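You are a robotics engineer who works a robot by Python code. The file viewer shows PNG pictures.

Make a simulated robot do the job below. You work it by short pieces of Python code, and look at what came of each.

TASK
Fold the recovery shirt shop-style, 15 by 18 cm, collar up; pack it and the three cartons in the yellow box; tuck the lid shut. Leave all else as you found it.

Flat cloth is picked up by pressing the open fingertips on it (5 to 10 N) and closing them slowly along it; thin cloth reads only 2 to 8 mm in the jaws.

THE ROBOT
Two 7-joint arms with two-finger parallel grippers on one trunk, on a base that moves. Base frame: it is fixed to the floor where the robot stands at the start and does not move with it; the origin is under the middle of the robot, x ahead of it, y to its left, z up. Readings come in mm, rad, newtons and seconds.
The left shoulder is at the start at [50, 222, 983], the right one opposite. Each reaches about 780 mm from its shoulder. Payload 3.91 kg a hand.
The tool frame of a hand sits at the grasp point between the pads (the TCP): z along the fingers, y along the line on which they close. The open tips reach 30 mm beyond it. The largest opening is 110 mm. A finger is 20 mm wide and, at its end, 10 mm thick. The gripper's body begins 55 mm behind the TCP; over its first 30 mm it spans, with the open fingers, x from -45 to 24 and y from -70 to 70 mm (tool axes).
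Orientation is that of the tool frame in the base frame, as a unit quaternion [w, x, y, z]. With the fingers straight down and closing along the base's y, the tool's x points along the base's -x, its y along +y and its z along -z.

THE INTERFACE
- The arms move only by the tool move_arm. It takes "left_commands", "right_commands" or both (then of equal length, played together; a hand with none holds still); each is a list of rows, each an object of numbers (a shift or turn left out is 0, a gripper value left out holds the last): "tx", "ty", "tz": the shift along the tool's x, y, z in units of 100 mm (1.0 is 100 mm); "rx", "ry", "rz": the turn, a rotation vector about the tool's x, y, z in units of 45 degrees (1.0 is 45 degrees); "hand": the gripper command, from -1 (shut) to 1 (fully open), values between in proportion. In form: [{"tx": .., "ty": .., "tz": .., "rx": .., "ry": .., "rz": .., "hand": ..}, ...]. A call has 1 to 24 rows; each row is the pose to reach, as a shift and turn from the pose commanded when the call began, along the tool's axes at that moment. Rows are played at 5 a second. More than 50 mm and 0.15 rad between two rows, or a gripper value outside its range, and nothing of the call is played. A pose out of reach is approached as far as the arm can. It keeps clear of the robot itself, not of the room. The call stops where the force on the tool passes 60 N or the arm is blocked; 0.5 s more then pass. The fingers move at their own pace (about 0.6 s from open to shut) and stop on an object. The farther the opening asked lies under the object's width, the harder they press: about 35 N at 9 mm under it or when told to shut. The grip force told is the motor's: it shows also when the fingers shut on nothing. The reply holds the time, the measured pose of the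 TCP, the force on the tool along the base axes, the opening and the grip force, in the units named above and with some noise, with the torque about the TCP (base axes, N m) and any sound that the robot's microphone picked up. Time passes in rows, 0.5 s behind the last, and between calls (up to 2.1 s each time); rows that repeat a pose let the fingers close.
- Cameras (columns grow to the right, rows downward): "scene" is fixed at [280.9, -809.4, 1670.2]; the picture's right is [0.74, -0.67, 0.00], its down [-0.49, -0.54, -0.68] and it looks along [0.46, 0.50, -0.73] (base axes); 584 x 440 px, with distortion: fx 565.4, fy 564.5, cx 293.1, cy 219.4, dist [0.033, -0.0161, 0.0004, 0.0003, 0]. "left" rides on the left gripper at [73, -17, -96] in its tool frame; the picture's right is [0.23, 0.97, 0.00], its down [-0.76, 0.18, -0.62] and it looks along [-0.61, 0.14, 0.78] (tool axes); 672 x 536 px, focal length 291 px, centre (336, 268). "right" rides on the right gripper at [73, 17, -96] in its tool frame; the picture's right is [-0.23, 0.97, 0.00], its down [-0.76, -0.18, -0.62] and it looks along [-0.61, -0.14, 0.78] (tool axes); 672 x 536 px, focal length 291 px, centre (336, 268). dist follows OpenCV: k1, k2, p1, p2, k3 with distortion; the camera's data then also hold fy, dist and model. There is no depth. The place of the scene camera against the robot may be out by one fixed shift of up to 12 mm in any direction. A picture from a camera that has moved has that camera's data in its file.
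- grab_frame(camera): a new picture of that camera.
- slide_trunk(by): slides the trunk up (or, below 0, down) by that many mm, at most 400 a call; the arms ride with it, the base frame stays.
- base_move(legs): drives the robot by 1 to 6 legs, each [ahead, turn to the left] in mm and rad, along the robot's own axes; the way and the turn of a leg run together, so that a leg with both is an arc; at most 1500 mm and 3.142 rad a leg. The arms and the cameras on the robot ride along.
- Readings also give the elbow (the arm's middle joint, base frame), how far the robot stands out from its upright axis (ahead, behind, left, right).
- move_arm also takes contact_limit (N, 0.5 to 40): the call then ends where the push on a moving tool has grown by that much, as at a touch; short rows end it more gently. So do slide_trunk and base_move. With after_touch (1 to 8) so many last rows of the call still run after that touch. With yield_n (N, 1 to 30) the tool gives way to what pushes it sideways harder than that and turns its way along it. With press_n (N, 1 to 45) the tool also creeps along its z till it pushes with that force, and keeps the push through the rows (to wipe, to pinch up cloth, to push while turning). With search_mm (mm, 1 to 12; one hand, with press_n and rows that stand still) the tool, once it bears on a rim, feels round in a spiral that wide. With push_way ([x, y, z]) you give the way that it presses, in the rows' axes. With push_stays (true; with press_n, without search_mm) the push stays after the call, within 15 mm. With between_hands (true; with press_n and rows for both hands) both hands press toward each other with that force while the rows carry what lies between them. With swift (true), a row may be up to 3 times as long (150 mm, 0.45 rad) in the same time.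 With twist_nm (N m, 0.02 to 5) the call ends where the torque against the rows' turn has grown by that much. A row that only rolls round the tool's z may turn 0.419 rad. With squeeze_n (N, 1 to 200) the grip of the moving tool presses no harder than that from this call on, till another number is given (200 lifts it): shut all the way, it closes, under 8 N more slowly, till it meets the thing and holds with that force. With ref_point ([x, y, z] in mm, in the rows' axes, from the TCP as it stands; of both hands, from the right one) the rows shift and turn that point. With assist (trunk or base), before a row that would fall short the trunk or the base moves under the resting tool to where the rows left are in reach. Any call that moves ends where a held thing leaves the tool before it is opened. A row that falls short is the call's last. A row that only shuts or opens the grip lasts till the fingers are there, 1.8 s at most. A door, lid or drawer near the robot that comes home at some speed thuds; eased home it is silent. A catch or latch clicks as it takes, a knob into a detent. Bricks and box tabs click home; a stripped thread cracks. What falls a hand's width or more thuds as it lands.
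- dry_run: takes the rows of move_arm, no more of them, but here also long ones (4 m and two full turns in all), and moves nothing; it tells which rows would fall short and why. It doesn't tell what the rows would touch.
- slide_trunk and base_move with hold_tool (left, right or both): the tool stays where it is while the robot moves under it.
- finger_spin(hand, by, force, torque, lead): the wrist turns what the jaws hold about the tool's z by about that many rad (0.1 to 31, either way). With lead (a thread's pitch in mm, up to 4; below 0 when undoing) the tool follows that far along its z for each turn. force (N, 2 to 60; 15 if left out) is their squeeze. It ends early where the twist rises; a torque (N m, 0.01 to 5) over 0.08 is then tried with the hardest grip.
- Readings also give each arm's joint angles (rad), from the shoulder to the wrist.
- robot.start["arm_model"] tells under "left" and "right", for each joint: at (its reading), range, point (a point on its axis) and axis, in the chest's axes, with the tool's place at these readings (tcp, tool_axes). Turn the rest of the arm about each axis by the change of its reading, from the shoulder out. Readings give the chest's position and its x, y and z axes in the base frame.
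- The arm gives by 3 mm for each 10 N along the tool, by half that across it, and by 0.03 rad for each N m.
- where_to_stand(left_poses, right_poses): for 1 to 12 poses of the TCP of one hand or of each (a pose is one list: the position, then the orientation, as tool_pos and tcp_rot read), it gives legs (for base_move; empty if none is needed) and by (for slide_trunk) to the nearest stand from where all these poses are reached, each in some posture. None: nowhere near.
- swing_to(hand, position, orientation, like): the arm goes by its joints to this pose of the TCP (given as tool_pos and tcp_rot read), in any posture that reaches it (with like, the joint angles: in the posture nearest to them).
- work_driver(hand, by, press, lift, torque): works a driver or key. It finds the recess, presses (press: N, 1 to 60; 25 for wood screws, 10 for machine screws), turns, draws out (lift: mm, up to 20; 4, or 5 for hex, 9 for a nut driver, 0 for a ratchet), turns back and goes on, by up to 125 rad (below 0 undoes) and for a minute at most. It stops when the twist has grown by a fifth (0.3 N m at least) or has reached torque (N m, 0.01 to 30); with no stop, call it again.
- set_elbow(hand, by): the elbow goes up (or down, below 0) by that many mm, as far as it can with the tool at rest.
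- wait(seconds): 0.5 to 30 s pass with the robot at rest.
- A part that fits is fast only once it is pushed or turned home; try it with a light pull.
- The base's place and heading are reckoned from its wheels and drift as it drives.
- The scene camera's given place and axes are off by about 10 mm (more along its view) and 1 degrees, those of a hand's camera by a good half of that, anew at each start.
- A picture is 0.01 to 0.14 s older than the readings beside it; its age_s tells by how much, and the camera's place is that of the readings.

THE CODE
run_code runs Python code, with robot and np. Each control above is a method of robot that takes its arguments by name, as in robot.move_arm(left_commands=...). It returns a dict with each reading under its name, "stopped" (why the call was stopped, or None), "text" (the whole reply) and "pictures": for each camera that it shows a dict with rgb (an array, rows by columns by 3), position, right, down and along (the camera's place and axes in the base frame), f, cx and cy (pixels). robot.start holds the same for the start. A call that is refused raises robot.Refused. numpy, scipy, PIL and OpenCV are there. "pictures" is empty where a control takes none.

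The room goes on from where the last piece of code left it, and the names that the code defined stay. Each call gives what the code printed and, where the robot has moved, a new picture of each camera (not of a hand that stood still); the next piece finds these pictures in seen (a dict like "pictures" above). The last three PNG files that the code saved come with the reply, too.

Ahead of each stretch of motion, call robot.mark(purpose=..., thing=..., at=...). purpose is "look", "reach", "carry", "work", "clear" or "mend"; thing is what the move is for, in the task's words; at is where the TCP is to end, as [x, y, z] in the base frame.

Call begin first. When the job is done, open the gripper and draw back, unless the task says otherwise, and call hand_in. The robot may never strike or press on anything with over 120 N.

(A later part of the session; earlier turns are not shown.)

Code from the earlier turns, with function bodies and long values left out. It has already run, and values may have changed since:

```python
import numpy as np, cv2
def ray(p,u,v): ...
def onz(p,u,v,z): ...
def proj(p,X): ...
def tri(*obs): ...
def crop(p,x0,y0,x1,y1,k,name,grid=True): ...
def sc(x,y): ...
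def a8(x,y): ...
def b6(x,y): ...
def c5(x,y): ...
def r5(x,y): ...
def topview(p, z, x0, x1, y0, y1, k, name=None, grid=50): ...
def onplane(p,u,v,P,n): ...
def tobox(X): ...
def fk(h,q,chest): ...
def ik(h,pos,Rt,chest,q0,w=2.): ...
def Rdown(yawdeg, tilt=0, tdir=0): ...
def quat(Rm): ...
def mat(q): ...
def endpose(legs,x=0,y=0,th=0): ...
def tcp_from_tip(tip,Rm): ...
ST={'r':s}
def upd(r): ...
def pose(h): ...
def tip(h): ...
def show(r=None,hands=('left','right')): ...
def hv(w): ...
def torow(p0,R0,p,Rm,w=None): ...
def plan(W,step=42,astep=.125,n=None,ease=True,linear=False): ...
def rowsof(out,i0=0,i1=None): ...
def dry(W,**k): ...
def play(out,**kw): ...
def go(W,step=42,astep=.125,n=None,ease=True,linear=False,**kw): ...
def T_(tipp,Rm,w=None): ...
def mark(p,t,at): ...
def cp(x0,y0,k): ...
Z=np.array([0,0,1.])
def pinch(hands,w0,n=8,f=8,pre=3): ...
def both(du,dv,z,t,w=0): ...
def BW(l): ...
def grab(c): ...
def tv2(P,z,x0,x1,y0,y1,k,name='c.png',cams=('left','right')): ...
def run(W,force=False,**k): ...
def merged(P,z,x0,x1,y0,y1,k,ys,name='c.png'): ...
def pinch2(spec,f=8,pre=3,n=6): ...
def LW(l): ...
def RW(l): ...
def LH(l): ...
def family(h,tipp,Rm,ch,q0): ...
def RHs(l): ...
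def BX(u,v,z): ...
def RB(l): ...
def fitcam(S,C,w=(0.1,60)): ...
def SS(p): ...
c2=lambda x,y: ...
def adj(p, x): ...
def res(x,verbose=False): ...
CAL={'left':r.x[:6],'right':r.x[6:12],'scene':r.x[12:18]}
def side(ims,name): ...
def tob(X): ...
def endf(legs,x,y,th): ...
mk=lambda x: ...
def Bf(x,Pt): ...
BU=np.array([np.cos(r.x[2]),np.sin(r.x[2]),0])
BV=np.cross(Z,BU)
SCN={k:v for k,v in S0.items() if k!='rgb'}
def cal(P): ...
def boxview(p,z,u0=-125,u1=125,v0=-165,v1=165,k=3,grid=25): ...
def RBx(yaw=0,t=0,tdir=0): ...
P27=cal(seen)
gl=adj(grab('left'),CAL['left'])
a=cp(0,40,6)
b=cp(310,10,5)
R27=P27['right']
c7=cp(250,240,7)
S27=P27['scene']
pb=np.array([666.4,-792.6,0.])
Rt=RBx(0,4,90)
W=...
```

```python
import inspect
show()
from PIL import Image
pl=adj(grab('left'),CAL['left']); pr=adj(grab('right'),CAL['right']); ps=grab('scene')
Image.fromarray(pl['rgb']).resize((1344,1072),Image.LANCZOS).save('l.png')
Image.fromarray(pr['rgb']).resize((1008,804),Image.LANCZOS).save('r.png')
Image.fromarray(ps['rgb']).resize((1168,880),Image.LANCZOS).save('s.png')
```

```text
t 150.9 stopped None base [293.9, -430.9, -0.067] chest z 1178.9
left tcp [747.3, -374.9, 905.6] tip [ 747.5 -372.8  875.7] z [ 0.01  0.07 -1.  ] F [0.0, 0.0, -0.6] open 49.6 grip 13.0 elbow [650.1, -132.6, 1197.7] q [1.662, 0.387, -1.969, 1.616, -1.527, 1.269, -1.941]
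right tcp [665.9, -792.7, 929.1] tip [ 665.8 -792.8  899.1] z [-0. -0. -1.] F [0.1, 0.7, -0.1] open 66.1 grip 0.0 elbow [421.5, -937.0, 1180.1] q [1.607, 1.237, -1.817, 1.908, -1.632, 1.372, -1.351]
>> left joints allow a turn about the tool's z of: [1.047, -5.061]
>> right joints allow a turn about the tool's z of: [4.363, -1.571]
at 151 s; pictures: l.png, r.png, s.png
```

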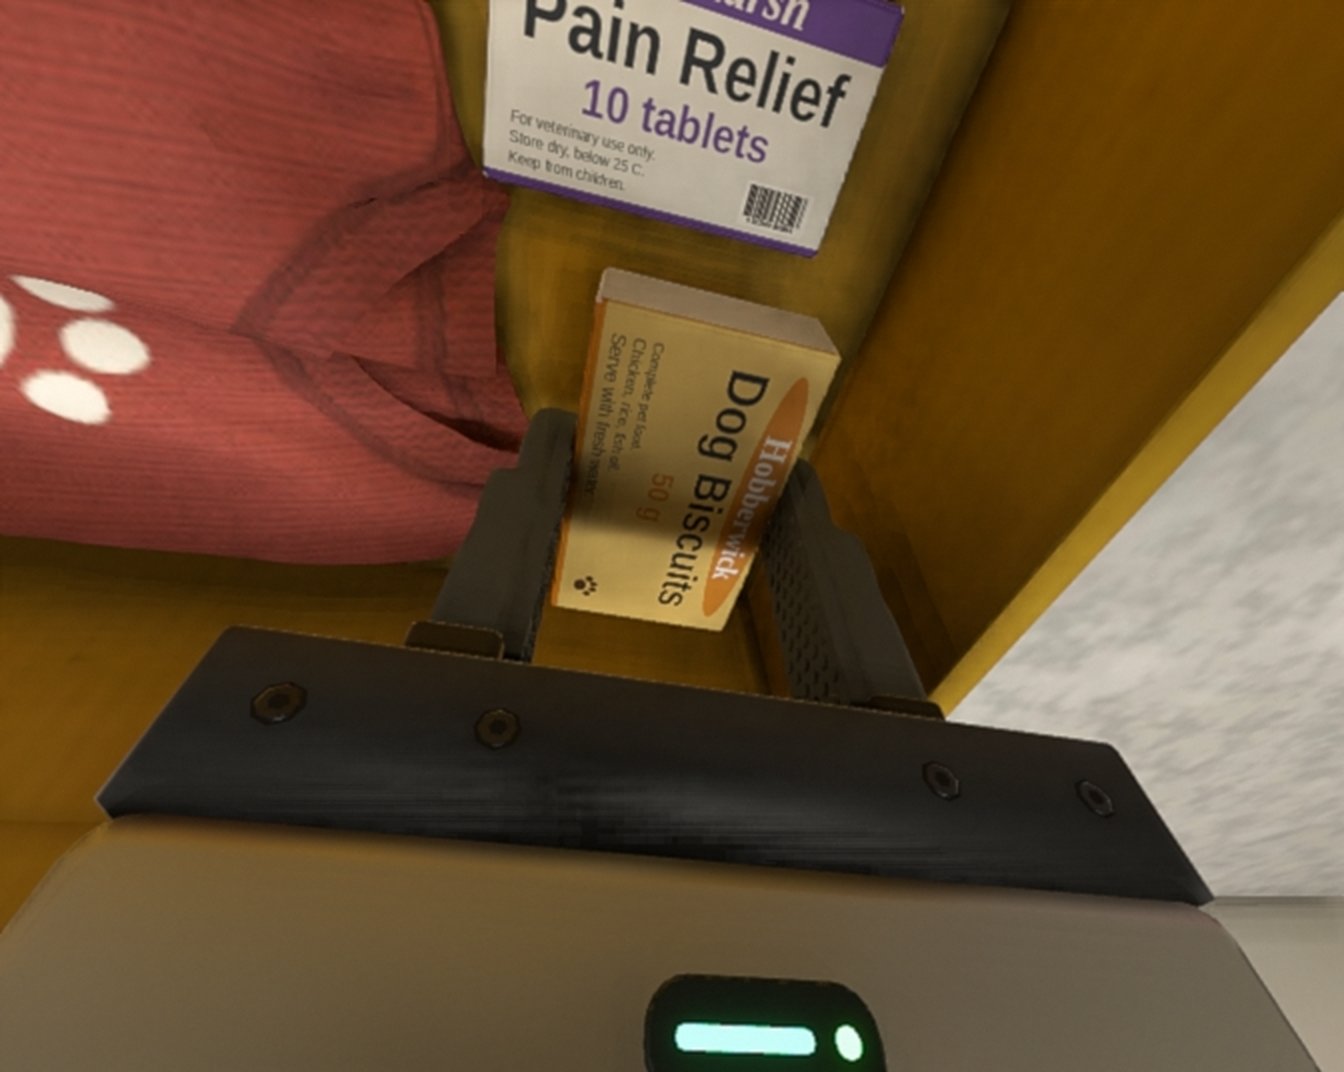

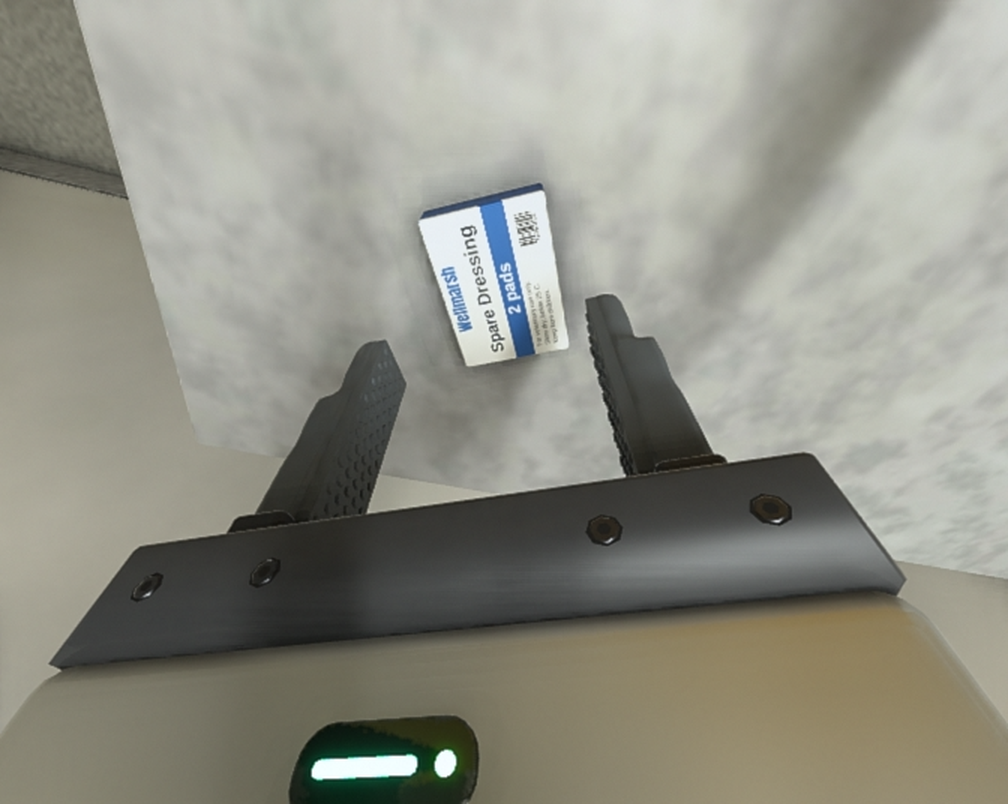

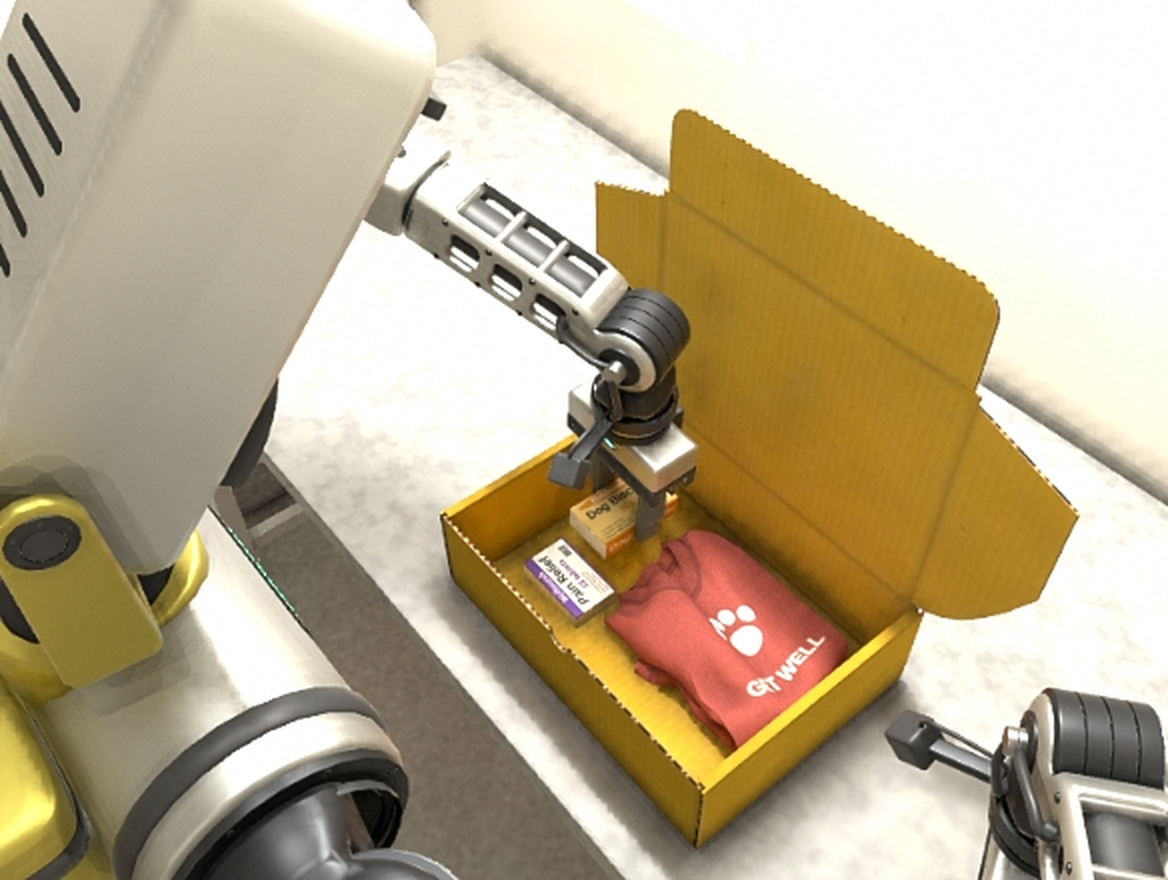

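```python
a=boxview(pl,856,k=3)
print(type(a))
if a is not None:
    (a if isinstance(a,Image.Image) else Image.fromarray(a)).save('bv.png')
b=boxview(dict(SCN,rgb=ps['rgb']),862,k=3)
(b if isinstance(b,Image.Image) else Image.fromarray(b)).save('bs.png')
```

```text
<class 'numpy.ndarray'>
at 151 s; pictures: bv.png, bs.png
```

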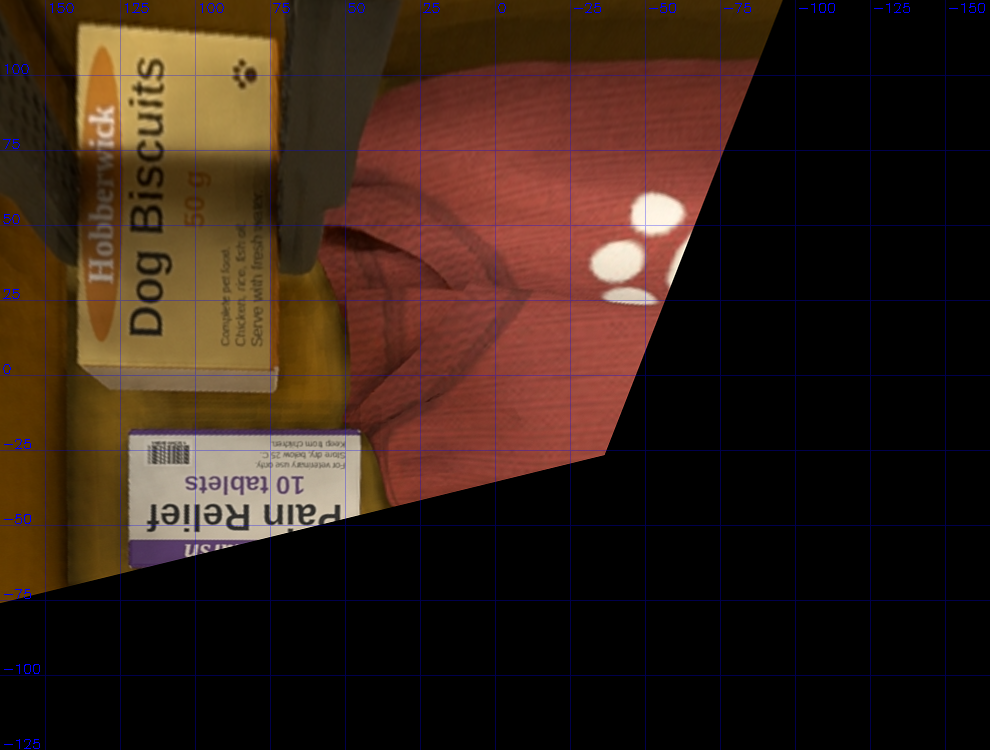

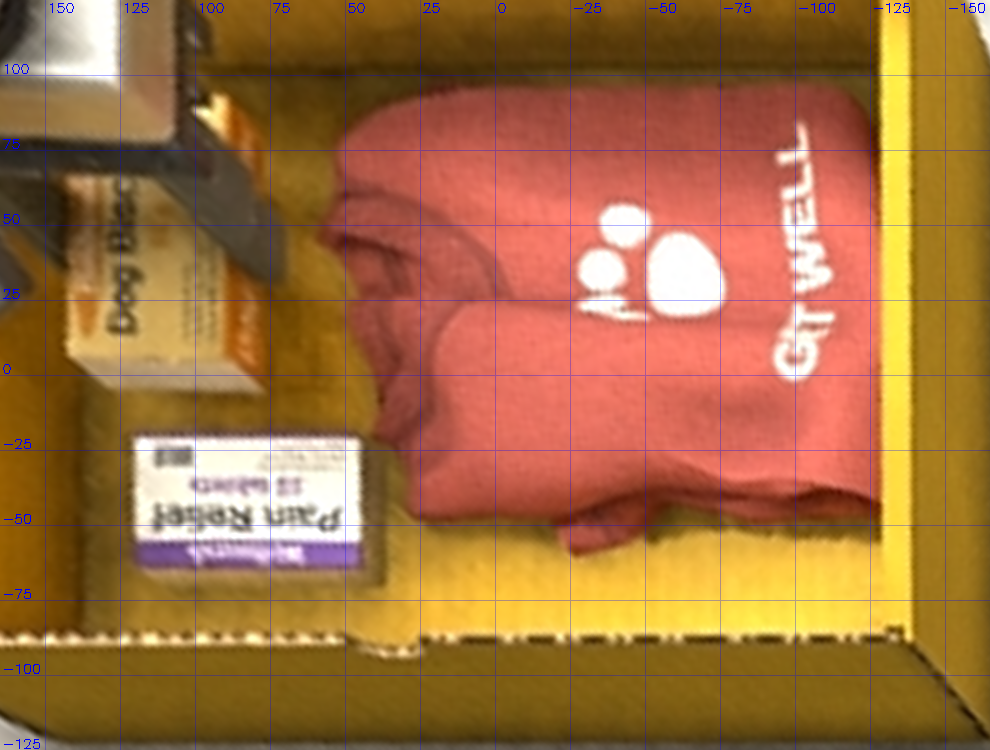

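```python
mark('carry','dog biscuits carton into the yellow box, beside the shirt',BX(33,72,878))
Rt=RBx(0,4,90)
W={'left':[T_(BX(33,96,853),Rt),T_(BX(33,88,850.6),Rt),T_(BX(33,73,849.5),RBx(0,1,90)),T_(BX(33,72,848.2),RBx(0))],
   'right':[T_([666.2,-792.7,878],Rdown(-68),66),T_([666.4,-792.6,864],Rdown(-68),66),T_([666.4,-792.6,850],Rdown(-68),64),T_([666.4,-792.6,847],Rdown(-68),62)]}
run(W,step=12)
```

```text
rows 6 every row is in reach
t 152.7 stopped None base [293.9, -430.9, -0.067] chest z 1179.2
left tcp [744.8, -397.7, 878.2] tip [ 744.7 -397.6  848.2] z [-0.  0. -1.] F [-0.1, 0.9, 2.2] open 49.6 grip 12.5 elbow [651.2, -146.6, 1178.0] q [1.6, 0.344, -1.979, 1.567, -1.538, 1.173, -1.941]
right tcp [668.1, -792.6, 875.9] tip [ 668.1 -792.6  845.9] z [-0.  0. -1.] F [-0.5, 0.8, -0.3] open 62.0 grip 0.0 elbow [432.8, -928.5, 1164.3] q [1.494, 1.19, -1.859, 1.847, -1.7, 1.234, -1.344]
>> left joints allow a turn about the tool's z of: [1.047, -4.887]
>> right joints allow a turn about the tool's z of: [4.363, -1.571]
at 153 s; pictures: scene, right, left
```

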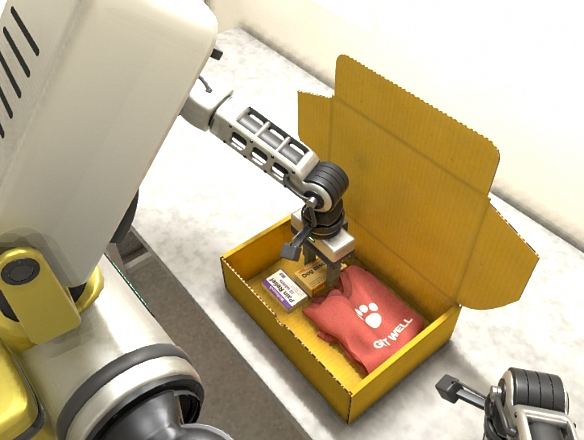

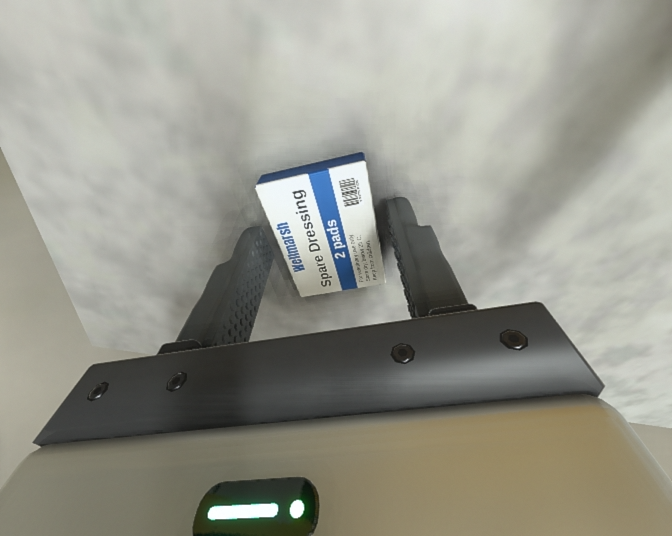

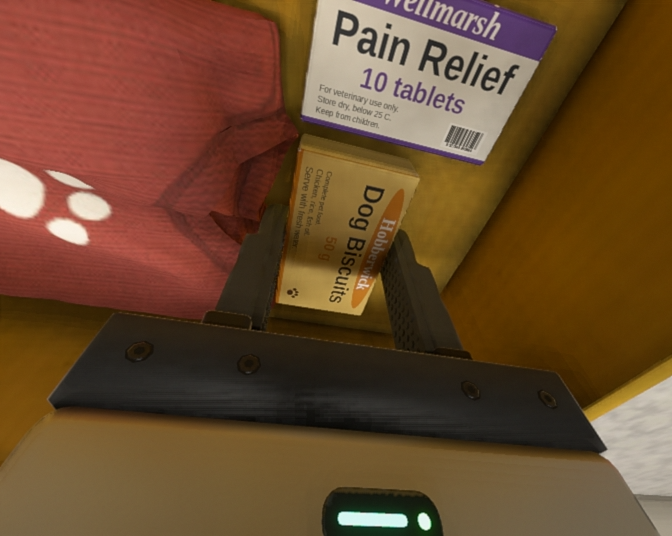

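```python
mark('clear','dog biscuits carton',BX(30,70,915))
upd(robot.move_arm(left_commands=[{'hand':hv(57)}],right_commands=[{'hand':-1}],squeeze_n=14))
ST['left_w']=57; ST['right_w']=0
show()
W={'left':[T_(BX(33,73,870),RBx(0),57),T_(BX(20,66,905),RBx(0),57)],
   'right':[T_([667,-792.6,868],Rdown(-68)),T_([667,-790,905],Rdown(-66))]}
dry(W)
```

```text
t 153.9 stopped None base [293.9, -430.9, -0.067] chest z 1179.1
left tcp [744.5, -396.8, 878.6] tip [ 744.4 -396.7  848.6] z [-0.  0. -1.] F [0.2, 0.0, 0.6] open 57.5 grip 0.0 elbow [651.2, -146.6, 1178.0] q [1.599, 0.342, -1.981, 1.566, -1.539, 1.171, -1.941]
right tcp [668.0, -792.6, 875.9] tip [ 668.  -792.6  845.9] z [-0.  0. -1.] F [0.2, -0.1, 0.4] open 48.8 grip 13.4 elbow [432.8, -928.5, 1164.3] q [1.494, 1.19, -1.859, 1.848, -1.7, 1.236, -1.344]
>> left joints allow a turn about the tool's z of: [1.047, -4.887]
>> right joints allow a turn about the tool's z of: [4.363, -1.571]
rows 3 every row is in reach
at 154 s; pictures: scene, right, left
```

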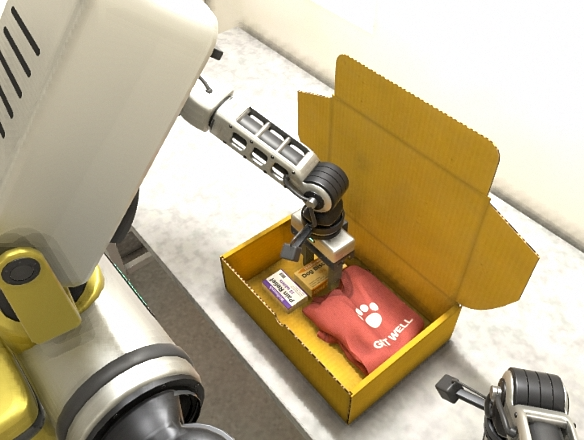

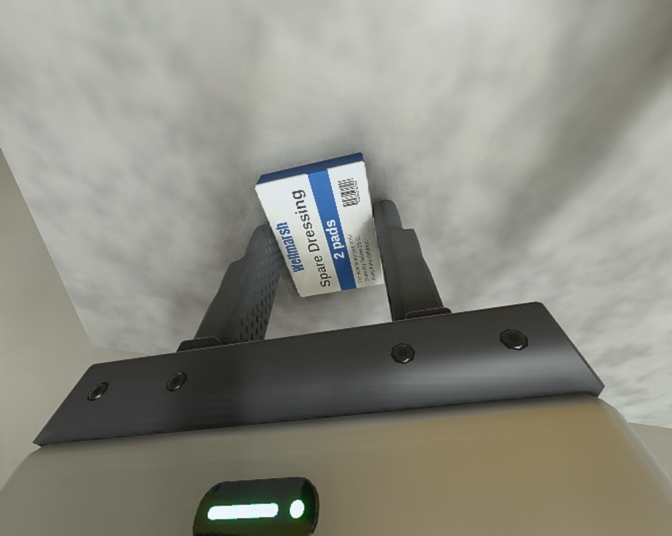

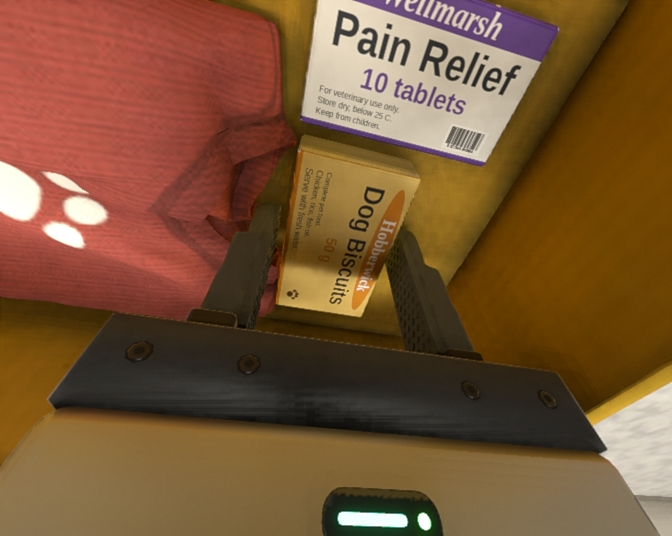

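```python
mark('reach','recovery shirt, near shoulder (smooth the pleat)',BX(-15,30,945))
W={'left':[T_(BX(33,73,872),RBx(0),57),T_(BX(22,62,900),RBx(0),45),T_(BX(-15,30,915),RBx(0),0)],
   'right':[T_([668,-792.6,870],Rdown(-68)),T_([668,-788,915],Rdown(-62)),T_(BX(-10,-300,965),Rdown(-48))]}
run(W,step=30)
```

```text
rows 6 every row is in reach
t 155.6 stopped None base [293.9, -430.9, -0.067] chest z 1178.8
left tcp [694.7, -436.2, 944.4] tip [ 694.7 -436.4  914.4] z [-0.   -0.01 -1.  ] F [0.0, -0.5, -0.9] open 29.6 grip 0.0 elbow [649.8, -161.9, 1216.4] q [1.721, 0.3, -1.892, 1.749, -1.473, 1.269, -1.74]
right tcp [668.7, -766.4, 994.8] tip [ 668.7 -766.3  964.8] z [ 0.  0. -1.] F [0.2, 0.0, 0.0] open 48.7 grip 12.5 elbow [433.2, -933.8, 1196.4] q [1.735, 1.197, -1.744, 1.955, -1.522, 1.525, -1.625]
>> left joints allow a turn about the tool's z of: [1.222, -5.061]
>> right joints allow a turn about the tool's z of: [4.538, -1.396]
at 156 s; pictures: scene, right, left
```

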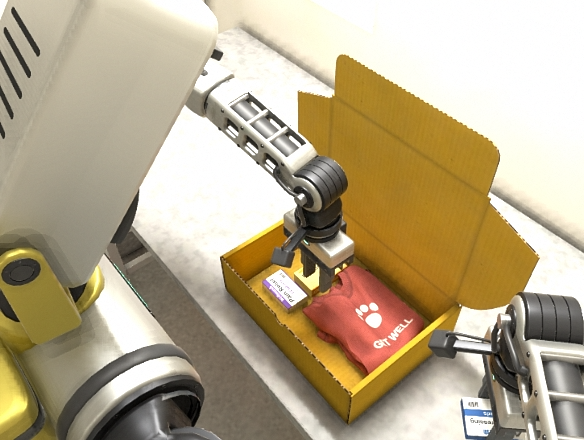

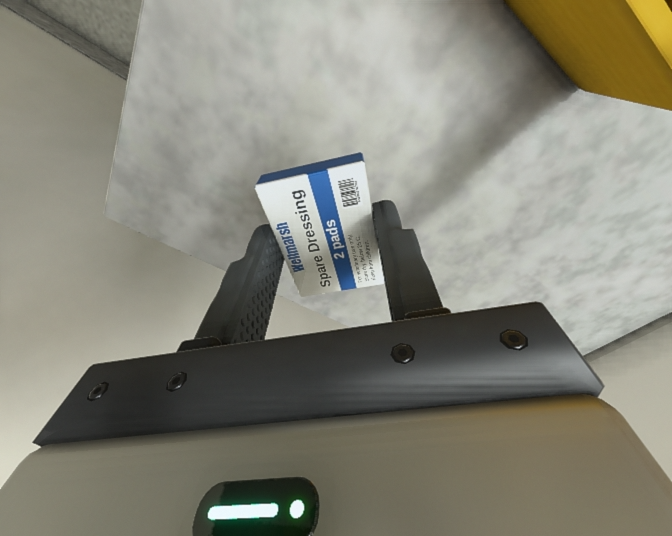

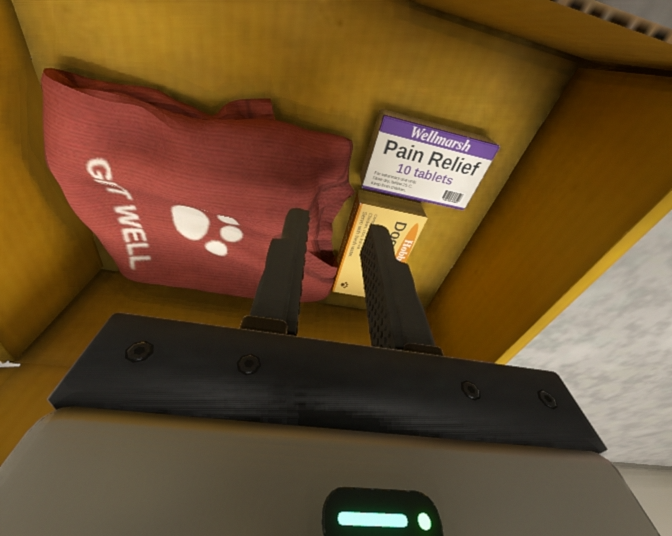

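```python
C=cal(seen)
pl=C['left']
Image.fromarray(pl['rgb'][30:340,20:520]).resize((1500,930),Image.LANCZOS).save('l.png')
a=boxview(pl,852,k=3); b=boxview(pl,868,k=3)
Image.fromarray(a).save('bv.png')
Image.fromarray(boxview(C['scene'],862,k=3)).save('bs.png')
print(pl['position'], tob(pl['position']))
```

```text
[ 614.90907056 -450.88529753 1044.46522617] [ -92.8    8.6 1044.5]
at 156 s; pictures: l.png, bv.png, bs.png
```

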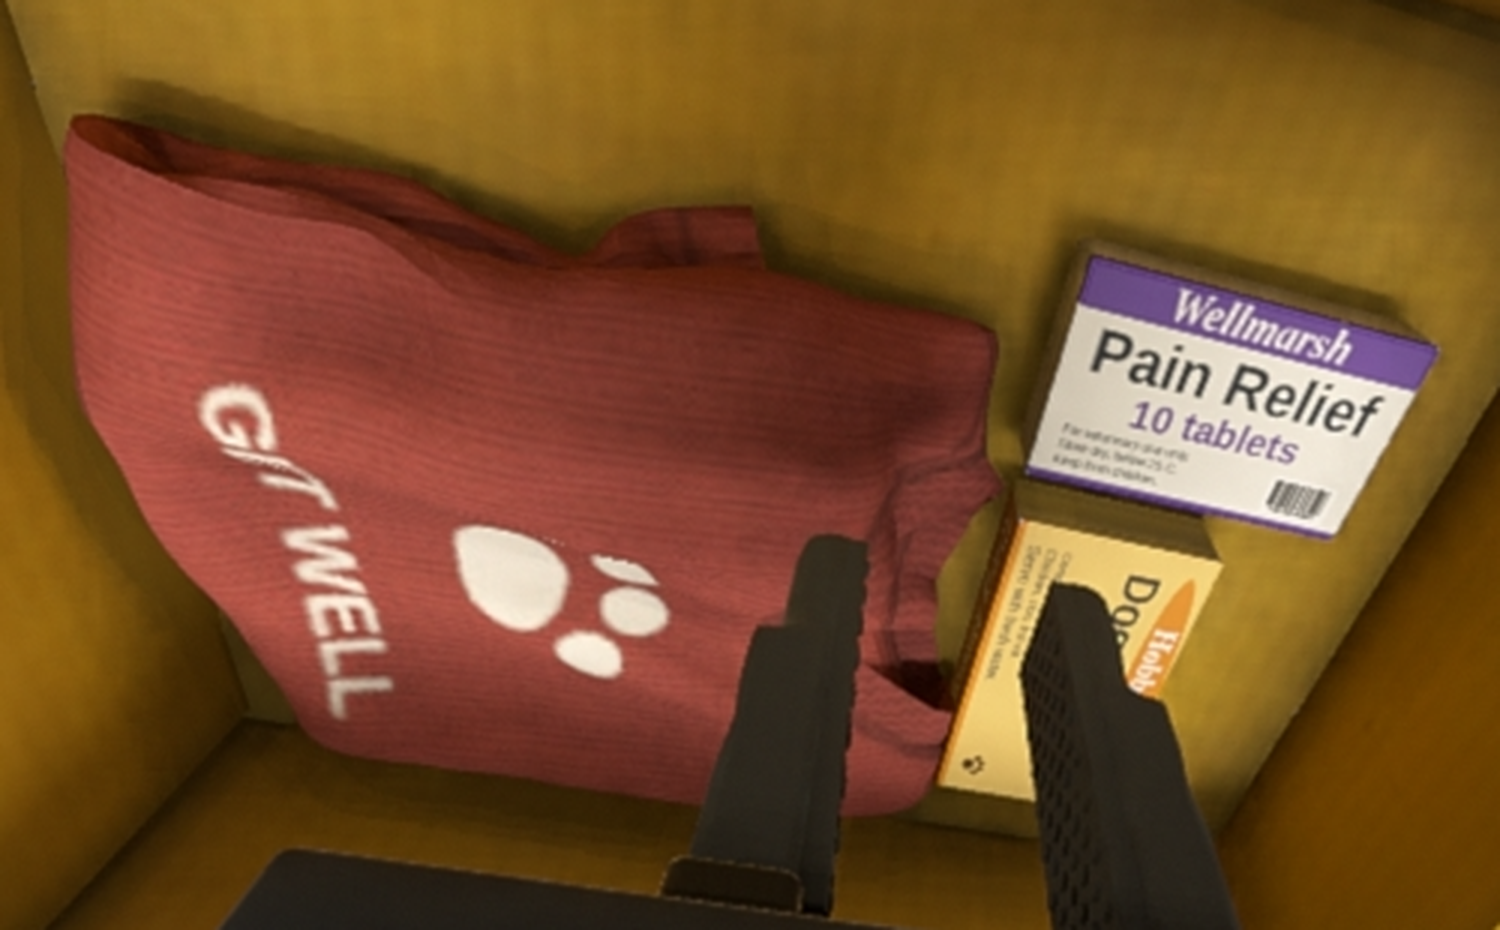

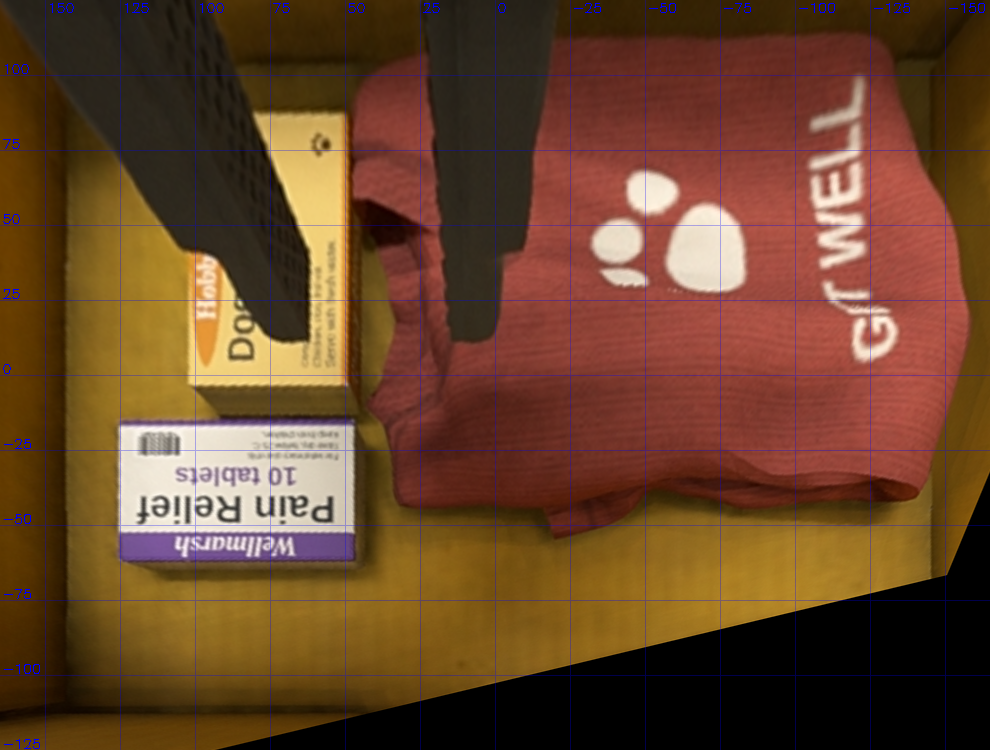

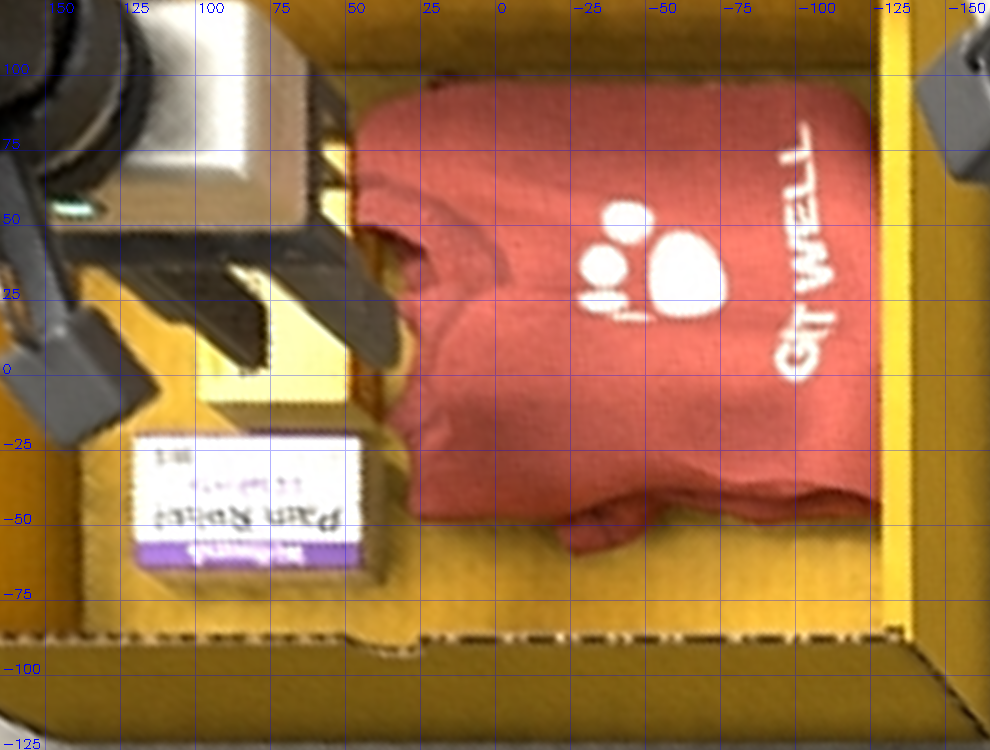

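```python
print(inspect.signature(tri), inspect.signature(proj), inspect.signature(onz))
sc=C['scene']
crop(sc,290,250,440,390,8,'sc.png')
crop(pl,30,55,380,320,4,'lc.png')
```

```text
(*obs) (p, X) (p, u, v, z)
at 156 s; pictures: sc.png, lc.png
```

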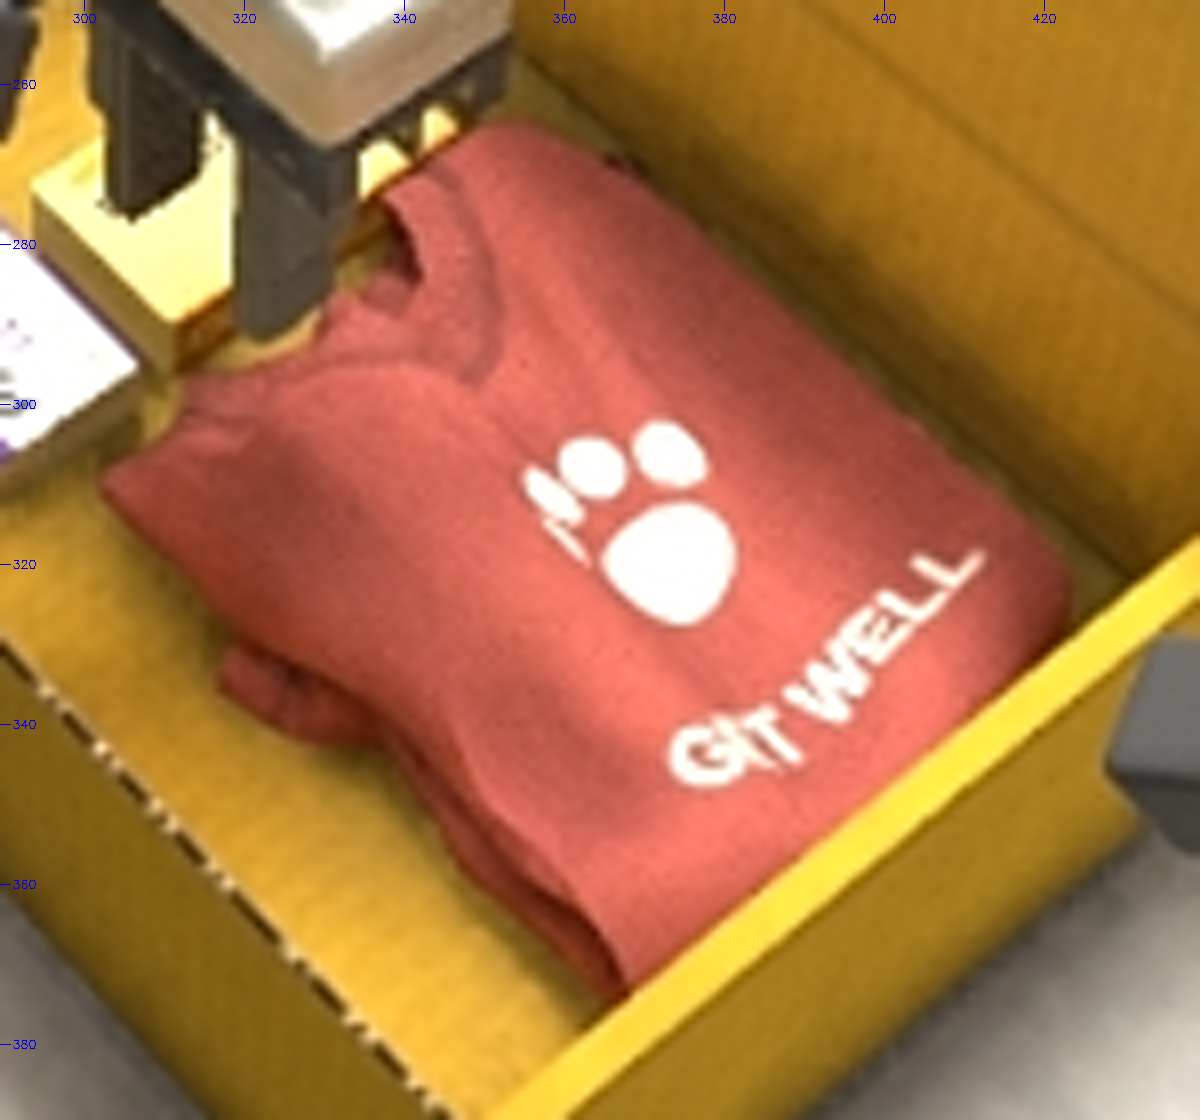

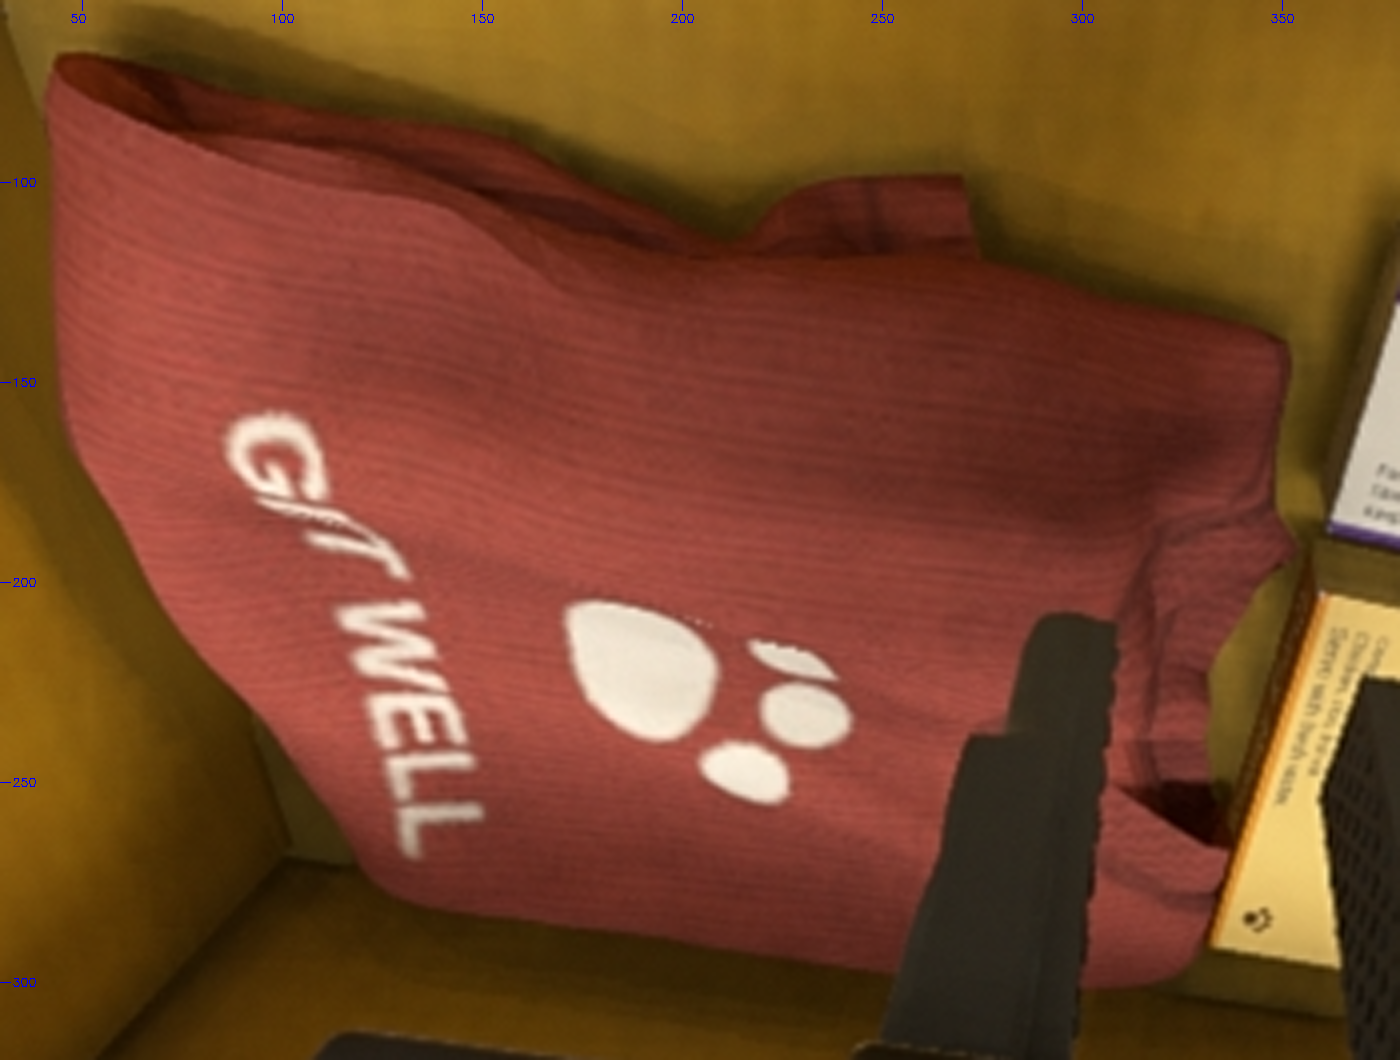

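```python
def S(x,y): return (290+x/8,250+y/8)
def Lc(x,y): return (30+x/4,55+y/4)
pts={'G':((708,752),(275,455)),'pad':((672,563),(643,670)),'toe far':((670,454),(745,773)),'toe2':((593,467),(806,716)),'Lend':((980,553),(413,856)),
     'near shoulder':((103,483),(1288,345)),'hem corner':((220,690),(962,177)),'W':((820,690),(385,630)),'near tip':((180,385),(1297,545)),'neck dark tip':((385,197),(1228,847))}
for k,(a,b) in pts.items():
    try:
        r=tri((sc,*S(*a)),(pl,*Lc(*b)))
    except Exception as e:
        print(e); break
    print(k, tob(r[0]) if isinstance(r,tuple) else tob(r), r[1] if isinstance(r,tuple) else '')
```

```text
G [  -1.9 -107.4  879. ] [0.2, 0.2]
pad [ 32.4 -65.3 863.8] [0.7, 0.7]
toe far [ 48.9 -47.2 867.2] [0.4, 0.4]
toe2 [ 36.5 -37.4 863. ] [0.5, 0.5]
Lend [  78.3 -107.   872.5] [0.7, 0.7]
near shoulder [-41.1  33.  848.4] [0.7, 0.7]
hem corner [-52.8 -20.4 844.9] [0.1, 0.1]
W [  33.1 -106.5  865.5] [0.6, 0.6]
near tip [ -7.4  44.9 842.2] [0.8, 0.8]
neck dark tip [ 52.4  45.7 859.1] [0.3, 0.3]
at 156 s; pictures: none, as the robot has not moved
```

```python
mark('reach','recovery shirt, near shoulder',BX(-28,12,882))
run({'left':[T_(BX(-25,15,875),RBx(0),18),T_(BX(-28,12,851),RBx(0),18)]},step=25)
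mark('work','recovery shirt: smooth the pleat',BX(-40,12,877))
# tool x points to -u
rows=[{'tx':0.0},{'tx':0.0},{'tx':0.03},{'tx':0.06},{'tx':0.09},{'tx':0.12}]
r=upd(robot.move_arm(left_commands=rows,press_n=3))
show(hands=('left',)); print(tob(tip('left')))
```

```text
rows 4 every row is in reach
t 156.9 stopped None base [293.9, -430.9, -0.067] chest z 1183.1
left tcp [678.7, -450.9, 882.3] tip [ 678.8 -450.7  852.3] z [ 0.    0.01 -1.  ] F [-0.4, -0.7, 2.8] open 17.5 grip 0.1 elbow [655.7, -186.4, 1184.6] q [1.6, 0.208, -1.977, 1.696, -1.593, 1.178, -1.672]
right tcp [670.5, -765.8, 994.4] tip [ 670.5 -765.7  964.4] z [ 0.  0. -1.] F [-0.4, 0.3, 0.0] open 48.7 grip 12.6 elbow [436.3, -932.0, 1200.8] q [1.724, 1.194, -1.749, 1.955, -1.529, 1.513, -1.621]
>> left joints allow a turn about the tool's z of: [1.222, -4.538]
t 158.5 stopped None base [293.9, -430.9, -0.067] chest z 1183.0
left tcp [667.5, -449.6, 881.3] tip [ 667.5 -449.4  851.3] z [-0.    0.01 -1.  ] F [0.0, 0.2, 0.7] open 17.5 grip 0.0 elbow [654.3, -187.9, 1184.8] q [1.602, 0.211, -1.983, 1.744, -1.613, 1.173, -1.625]
>> left joints allow a turn about the tool's z of: [1.222, -4.538]
[-40.5  14.5 851.3]
at 158 s; pictures: scene, left
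```

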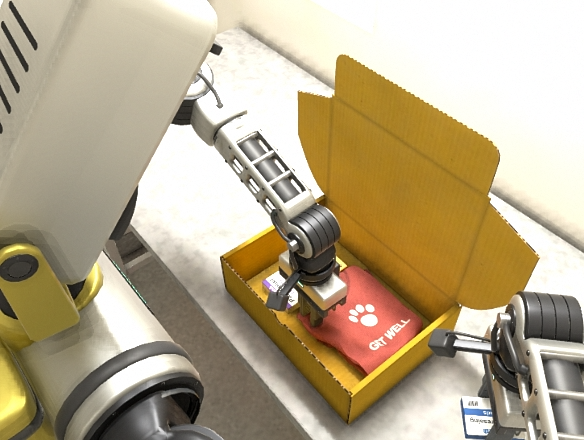

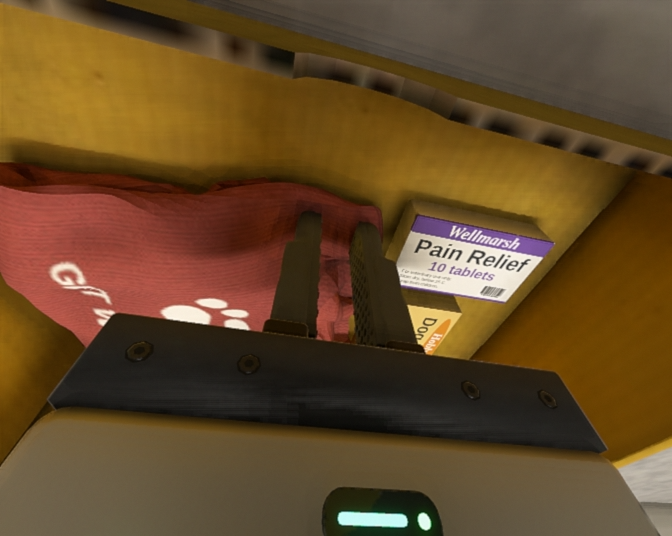

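```python
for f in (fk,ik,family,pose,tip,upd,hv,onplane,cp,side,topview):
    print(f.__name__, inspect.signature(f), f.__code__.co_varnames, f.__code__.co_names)
print(ST.keys())
am=robot.start['arm_model']
for h in ('left','right'):
    print(h, am[h] if not isinstance(am[h],dict) else {k:v for k,v in am[h].items()})
```

```text
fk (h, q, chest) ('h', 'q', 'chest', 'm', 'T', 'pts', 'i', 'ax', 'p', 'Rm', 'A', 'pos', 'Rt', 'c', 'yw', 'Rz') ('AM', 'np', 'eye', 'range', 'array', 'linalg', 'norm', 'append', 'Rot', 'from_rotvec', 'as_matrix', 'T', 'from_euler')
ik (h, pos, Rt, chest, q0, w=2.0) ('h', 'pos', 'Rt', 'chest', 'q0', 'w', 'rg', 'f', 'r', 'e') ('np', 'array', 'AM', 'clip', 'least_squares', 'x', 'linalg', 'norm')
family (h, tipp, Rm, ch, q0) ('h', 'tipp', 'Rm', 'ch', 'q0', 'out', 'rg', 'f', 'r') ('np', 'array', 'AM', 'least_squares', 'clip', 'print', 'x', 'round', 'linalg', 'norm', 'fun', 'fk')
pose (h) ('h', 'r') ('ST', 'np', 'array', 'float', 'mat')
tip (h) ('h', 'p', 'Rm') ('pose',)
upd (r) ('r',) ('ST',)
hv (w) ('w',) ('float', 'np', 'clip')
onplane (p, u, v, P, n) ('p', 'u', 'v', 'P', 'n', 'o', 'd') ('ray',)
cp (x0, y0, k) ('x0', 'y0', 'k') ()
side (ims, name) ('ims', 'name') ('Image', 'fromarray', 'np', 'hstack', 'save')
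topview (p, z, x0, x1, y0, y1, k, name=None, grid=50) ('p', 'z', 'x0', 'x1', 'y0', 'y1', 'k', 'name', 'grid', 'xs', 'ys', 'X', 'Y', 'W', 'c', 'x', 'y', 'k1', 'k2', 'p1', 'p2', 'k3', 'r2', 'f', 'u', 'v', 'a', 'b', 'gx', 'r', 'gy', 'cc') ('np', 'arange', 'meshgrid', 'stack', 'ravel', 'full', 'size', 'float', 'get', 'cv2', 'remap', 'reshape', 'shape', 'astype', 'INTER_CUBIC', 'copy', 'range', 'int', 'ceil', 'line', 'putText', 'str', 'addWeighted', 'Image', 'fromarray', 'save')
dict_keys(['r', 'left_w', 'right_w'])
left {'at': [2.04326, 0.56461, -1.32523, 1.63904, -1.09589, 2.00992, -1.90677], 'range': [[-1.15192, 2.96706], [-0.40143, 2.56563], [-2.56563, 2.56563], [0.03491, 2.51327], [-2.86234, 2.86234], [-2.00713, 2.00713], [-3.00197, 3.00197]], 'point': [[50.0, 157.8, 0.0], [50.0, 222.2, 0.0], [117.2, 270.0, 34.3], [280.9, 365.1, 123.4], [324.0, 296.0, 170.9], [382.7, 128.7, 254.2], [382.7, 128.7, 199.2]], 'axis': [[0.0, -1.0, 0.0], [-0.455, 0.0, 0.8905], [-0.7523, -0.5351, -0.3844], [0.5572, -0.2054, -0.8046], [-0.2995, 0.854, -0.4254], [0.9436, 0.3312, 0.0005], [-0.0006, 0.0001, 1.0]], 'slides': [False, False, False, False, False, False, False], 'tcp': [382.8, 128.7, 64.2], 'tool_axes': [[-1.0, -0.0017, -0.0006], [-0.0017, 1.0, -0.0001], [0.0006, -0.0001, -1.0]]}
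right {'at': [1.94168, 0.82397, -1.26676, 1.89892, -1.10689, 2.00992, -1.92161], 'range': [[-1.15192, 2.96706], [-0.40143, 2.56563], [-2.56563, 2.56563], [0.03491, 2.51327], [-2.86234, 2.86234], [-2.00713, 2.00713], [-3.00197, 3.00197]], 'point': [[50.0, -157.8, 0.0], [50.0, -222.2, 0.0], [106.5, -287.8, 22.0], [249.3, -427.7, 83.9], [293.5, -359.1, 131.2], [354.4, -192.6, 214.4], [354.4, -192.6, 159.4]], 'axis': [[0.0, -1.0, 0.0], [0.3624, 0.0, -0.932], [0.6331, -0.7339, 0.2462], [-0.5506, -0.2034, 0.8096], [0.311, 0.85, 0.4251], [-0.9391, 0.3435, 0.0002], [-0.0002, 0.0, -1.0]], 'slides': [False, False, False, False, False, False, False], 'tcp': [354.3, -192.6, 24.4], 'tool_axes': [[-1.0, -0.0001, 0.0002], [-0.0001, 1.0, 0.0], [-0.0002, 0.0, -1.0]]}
at 158 s; pictures: none, as the robot has not moved
```

```python
def nrm(x): 
    x=np.array(x,float); return x/np.linalg.norm(x)
LU=115.0; HZ=933.0
def lid_axes(th):
    t=np.radians(th); a=-np.cos(t)*BU+np.sin(t)*Z; m=-np.sin(t)*BU-np.cos(t)*Z
    return a,m
def side_pose(h,phi,th=90,r=35,s=143,lean=75,dn=0,extra=0):
    """fork on a side flap; phi fold angle, th lid angle; lean = angle of tool from lid's down direction"""
    sg=1 if h=='left' else -1
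    a,m=lid_axes(th); p=np.radians(phi)
    d=sg*BV*np.cos(p)+m*np.sin(p); n=-m*np.cos(p)+sg*BV*np.sin(p)
    P=BX(LU,sg*148,HZ)+a*s+d*r+n*dn
    l=np.radians(lean); z=-d*np.sin(l)-a*np.cos(l); x=a*np.sin(l)-d*np.cos(l)
    y=np.cross(z,x)
    return P,np.stack([x,y,z],1)
def tuck_pose(beta,th=90,r=30,v=-90,gam=40,cam=1):
    a,m=lid_axes(th); b=np.radians(beta); d=a*np.cos(b)+m*np.sin(b)
    P=BX(LU,v,HZ)+a*230+d*r
    g=np.radians(gam); z=-d*np.cos(g)+BV*np.sin(g); x=cam*(d*np.sin(g)+BV*np.cos(g))
    y=np.cross(z,x)
    return P,np.stack([x,y,z],1)
print(np.round(side_pose('left',0)[1],2)); print(np.round(RBx(90,75,-90),2))
from scipy.spatial.transform import Rotation as Rot
def longrows(h,L):
    p0,R0=pose(h); rows=[]
    for P,Rm in L:
        tcp=np.array(P)-30*Rm[:,2]
        t=R0.T@(tcp-p0)/100; rv=Rot.from_matrix(R0.T@Rm).as_rotvec()/(np.pi/4)
        rows.append(dict(tx=t[0],ty=t[1],tz=t[2],rx=rv[0],ry=rv[1],rz=rv[2]))
    return rows
Lseq=[(BX(-40,14,890),RBx(0)),(BX(-35,60,975),RBx(15,10,-90)),(BX(0,200,1030),RBx(55,40,-90)),(BX(80,275,1070),RBx(85,70,-90)),side_pose('left',0,r=117)]+[side_pose('left',p) for p in (0,20,40,60,80,100,115,125)]
print(robot.dry_run(left_commands=longrows('left',Lseq))['text'])
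for cam in (1,-1):
    Rseq=[(BX(0,-150,975),RBx(-20)),(BX(33,72,930),RBx(0)),(BX(33,72,868),RBx(0)),(BX(25,50,980),RBx(0))]
    y=90*cam
    Rseq+=[(BX(0,-60,1130),RBx(y*0.5,15,90)),(BX(40,-150,1270),RBx(y*0.9,35,90)),tuck_pose(0,r=95,v=-145,cam=cam)]+[tuck_pose(b,cam=cam) for b in (0,20,40,60,80,100,120)]
    print(cam, robot.dry_run(right_commands=longrows('right',Rseq))['text'])
```

```text
[[-0.02 -1.   -0.08]
 [-0.26  0.08 -0.96]
 [ 0.97 -0.   -0.26]]
[[-0.02 -1.   -0.08]
 [-0.26  0.08 -0.96]
 [ 0.97  0.   -0.26]]
left hand would fall short: row 11 (row 11: joint 3, 7 at its end (1 is at the shoulder); short by 17.0 mm and 4.939 rad; another posture of the arm reaches the last pose; with assist the robot looks for a place from which the rows are in reach)
1 right hand would fall short: row 2, 3, 4, 5, 6, 7 (row 2: the arm would meet the other arm; short by 142.0 mm and 0.209 rad; another posture of the arm reaches the last pose; with assist the robot looks for a place from which the rows are in reach)
-1 right hand would fall short: row 2, 3, 4, 5, 7, 8, 9, 10, 11, 12, 13 (row 2: the arm would meet the other arm; short by 142.0 mm and 0.209 rad; another posture of the arm reaches the last pose; with assist the robot looks for a place from which the rows are in reach)
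at 158 s; pictures: scene
```

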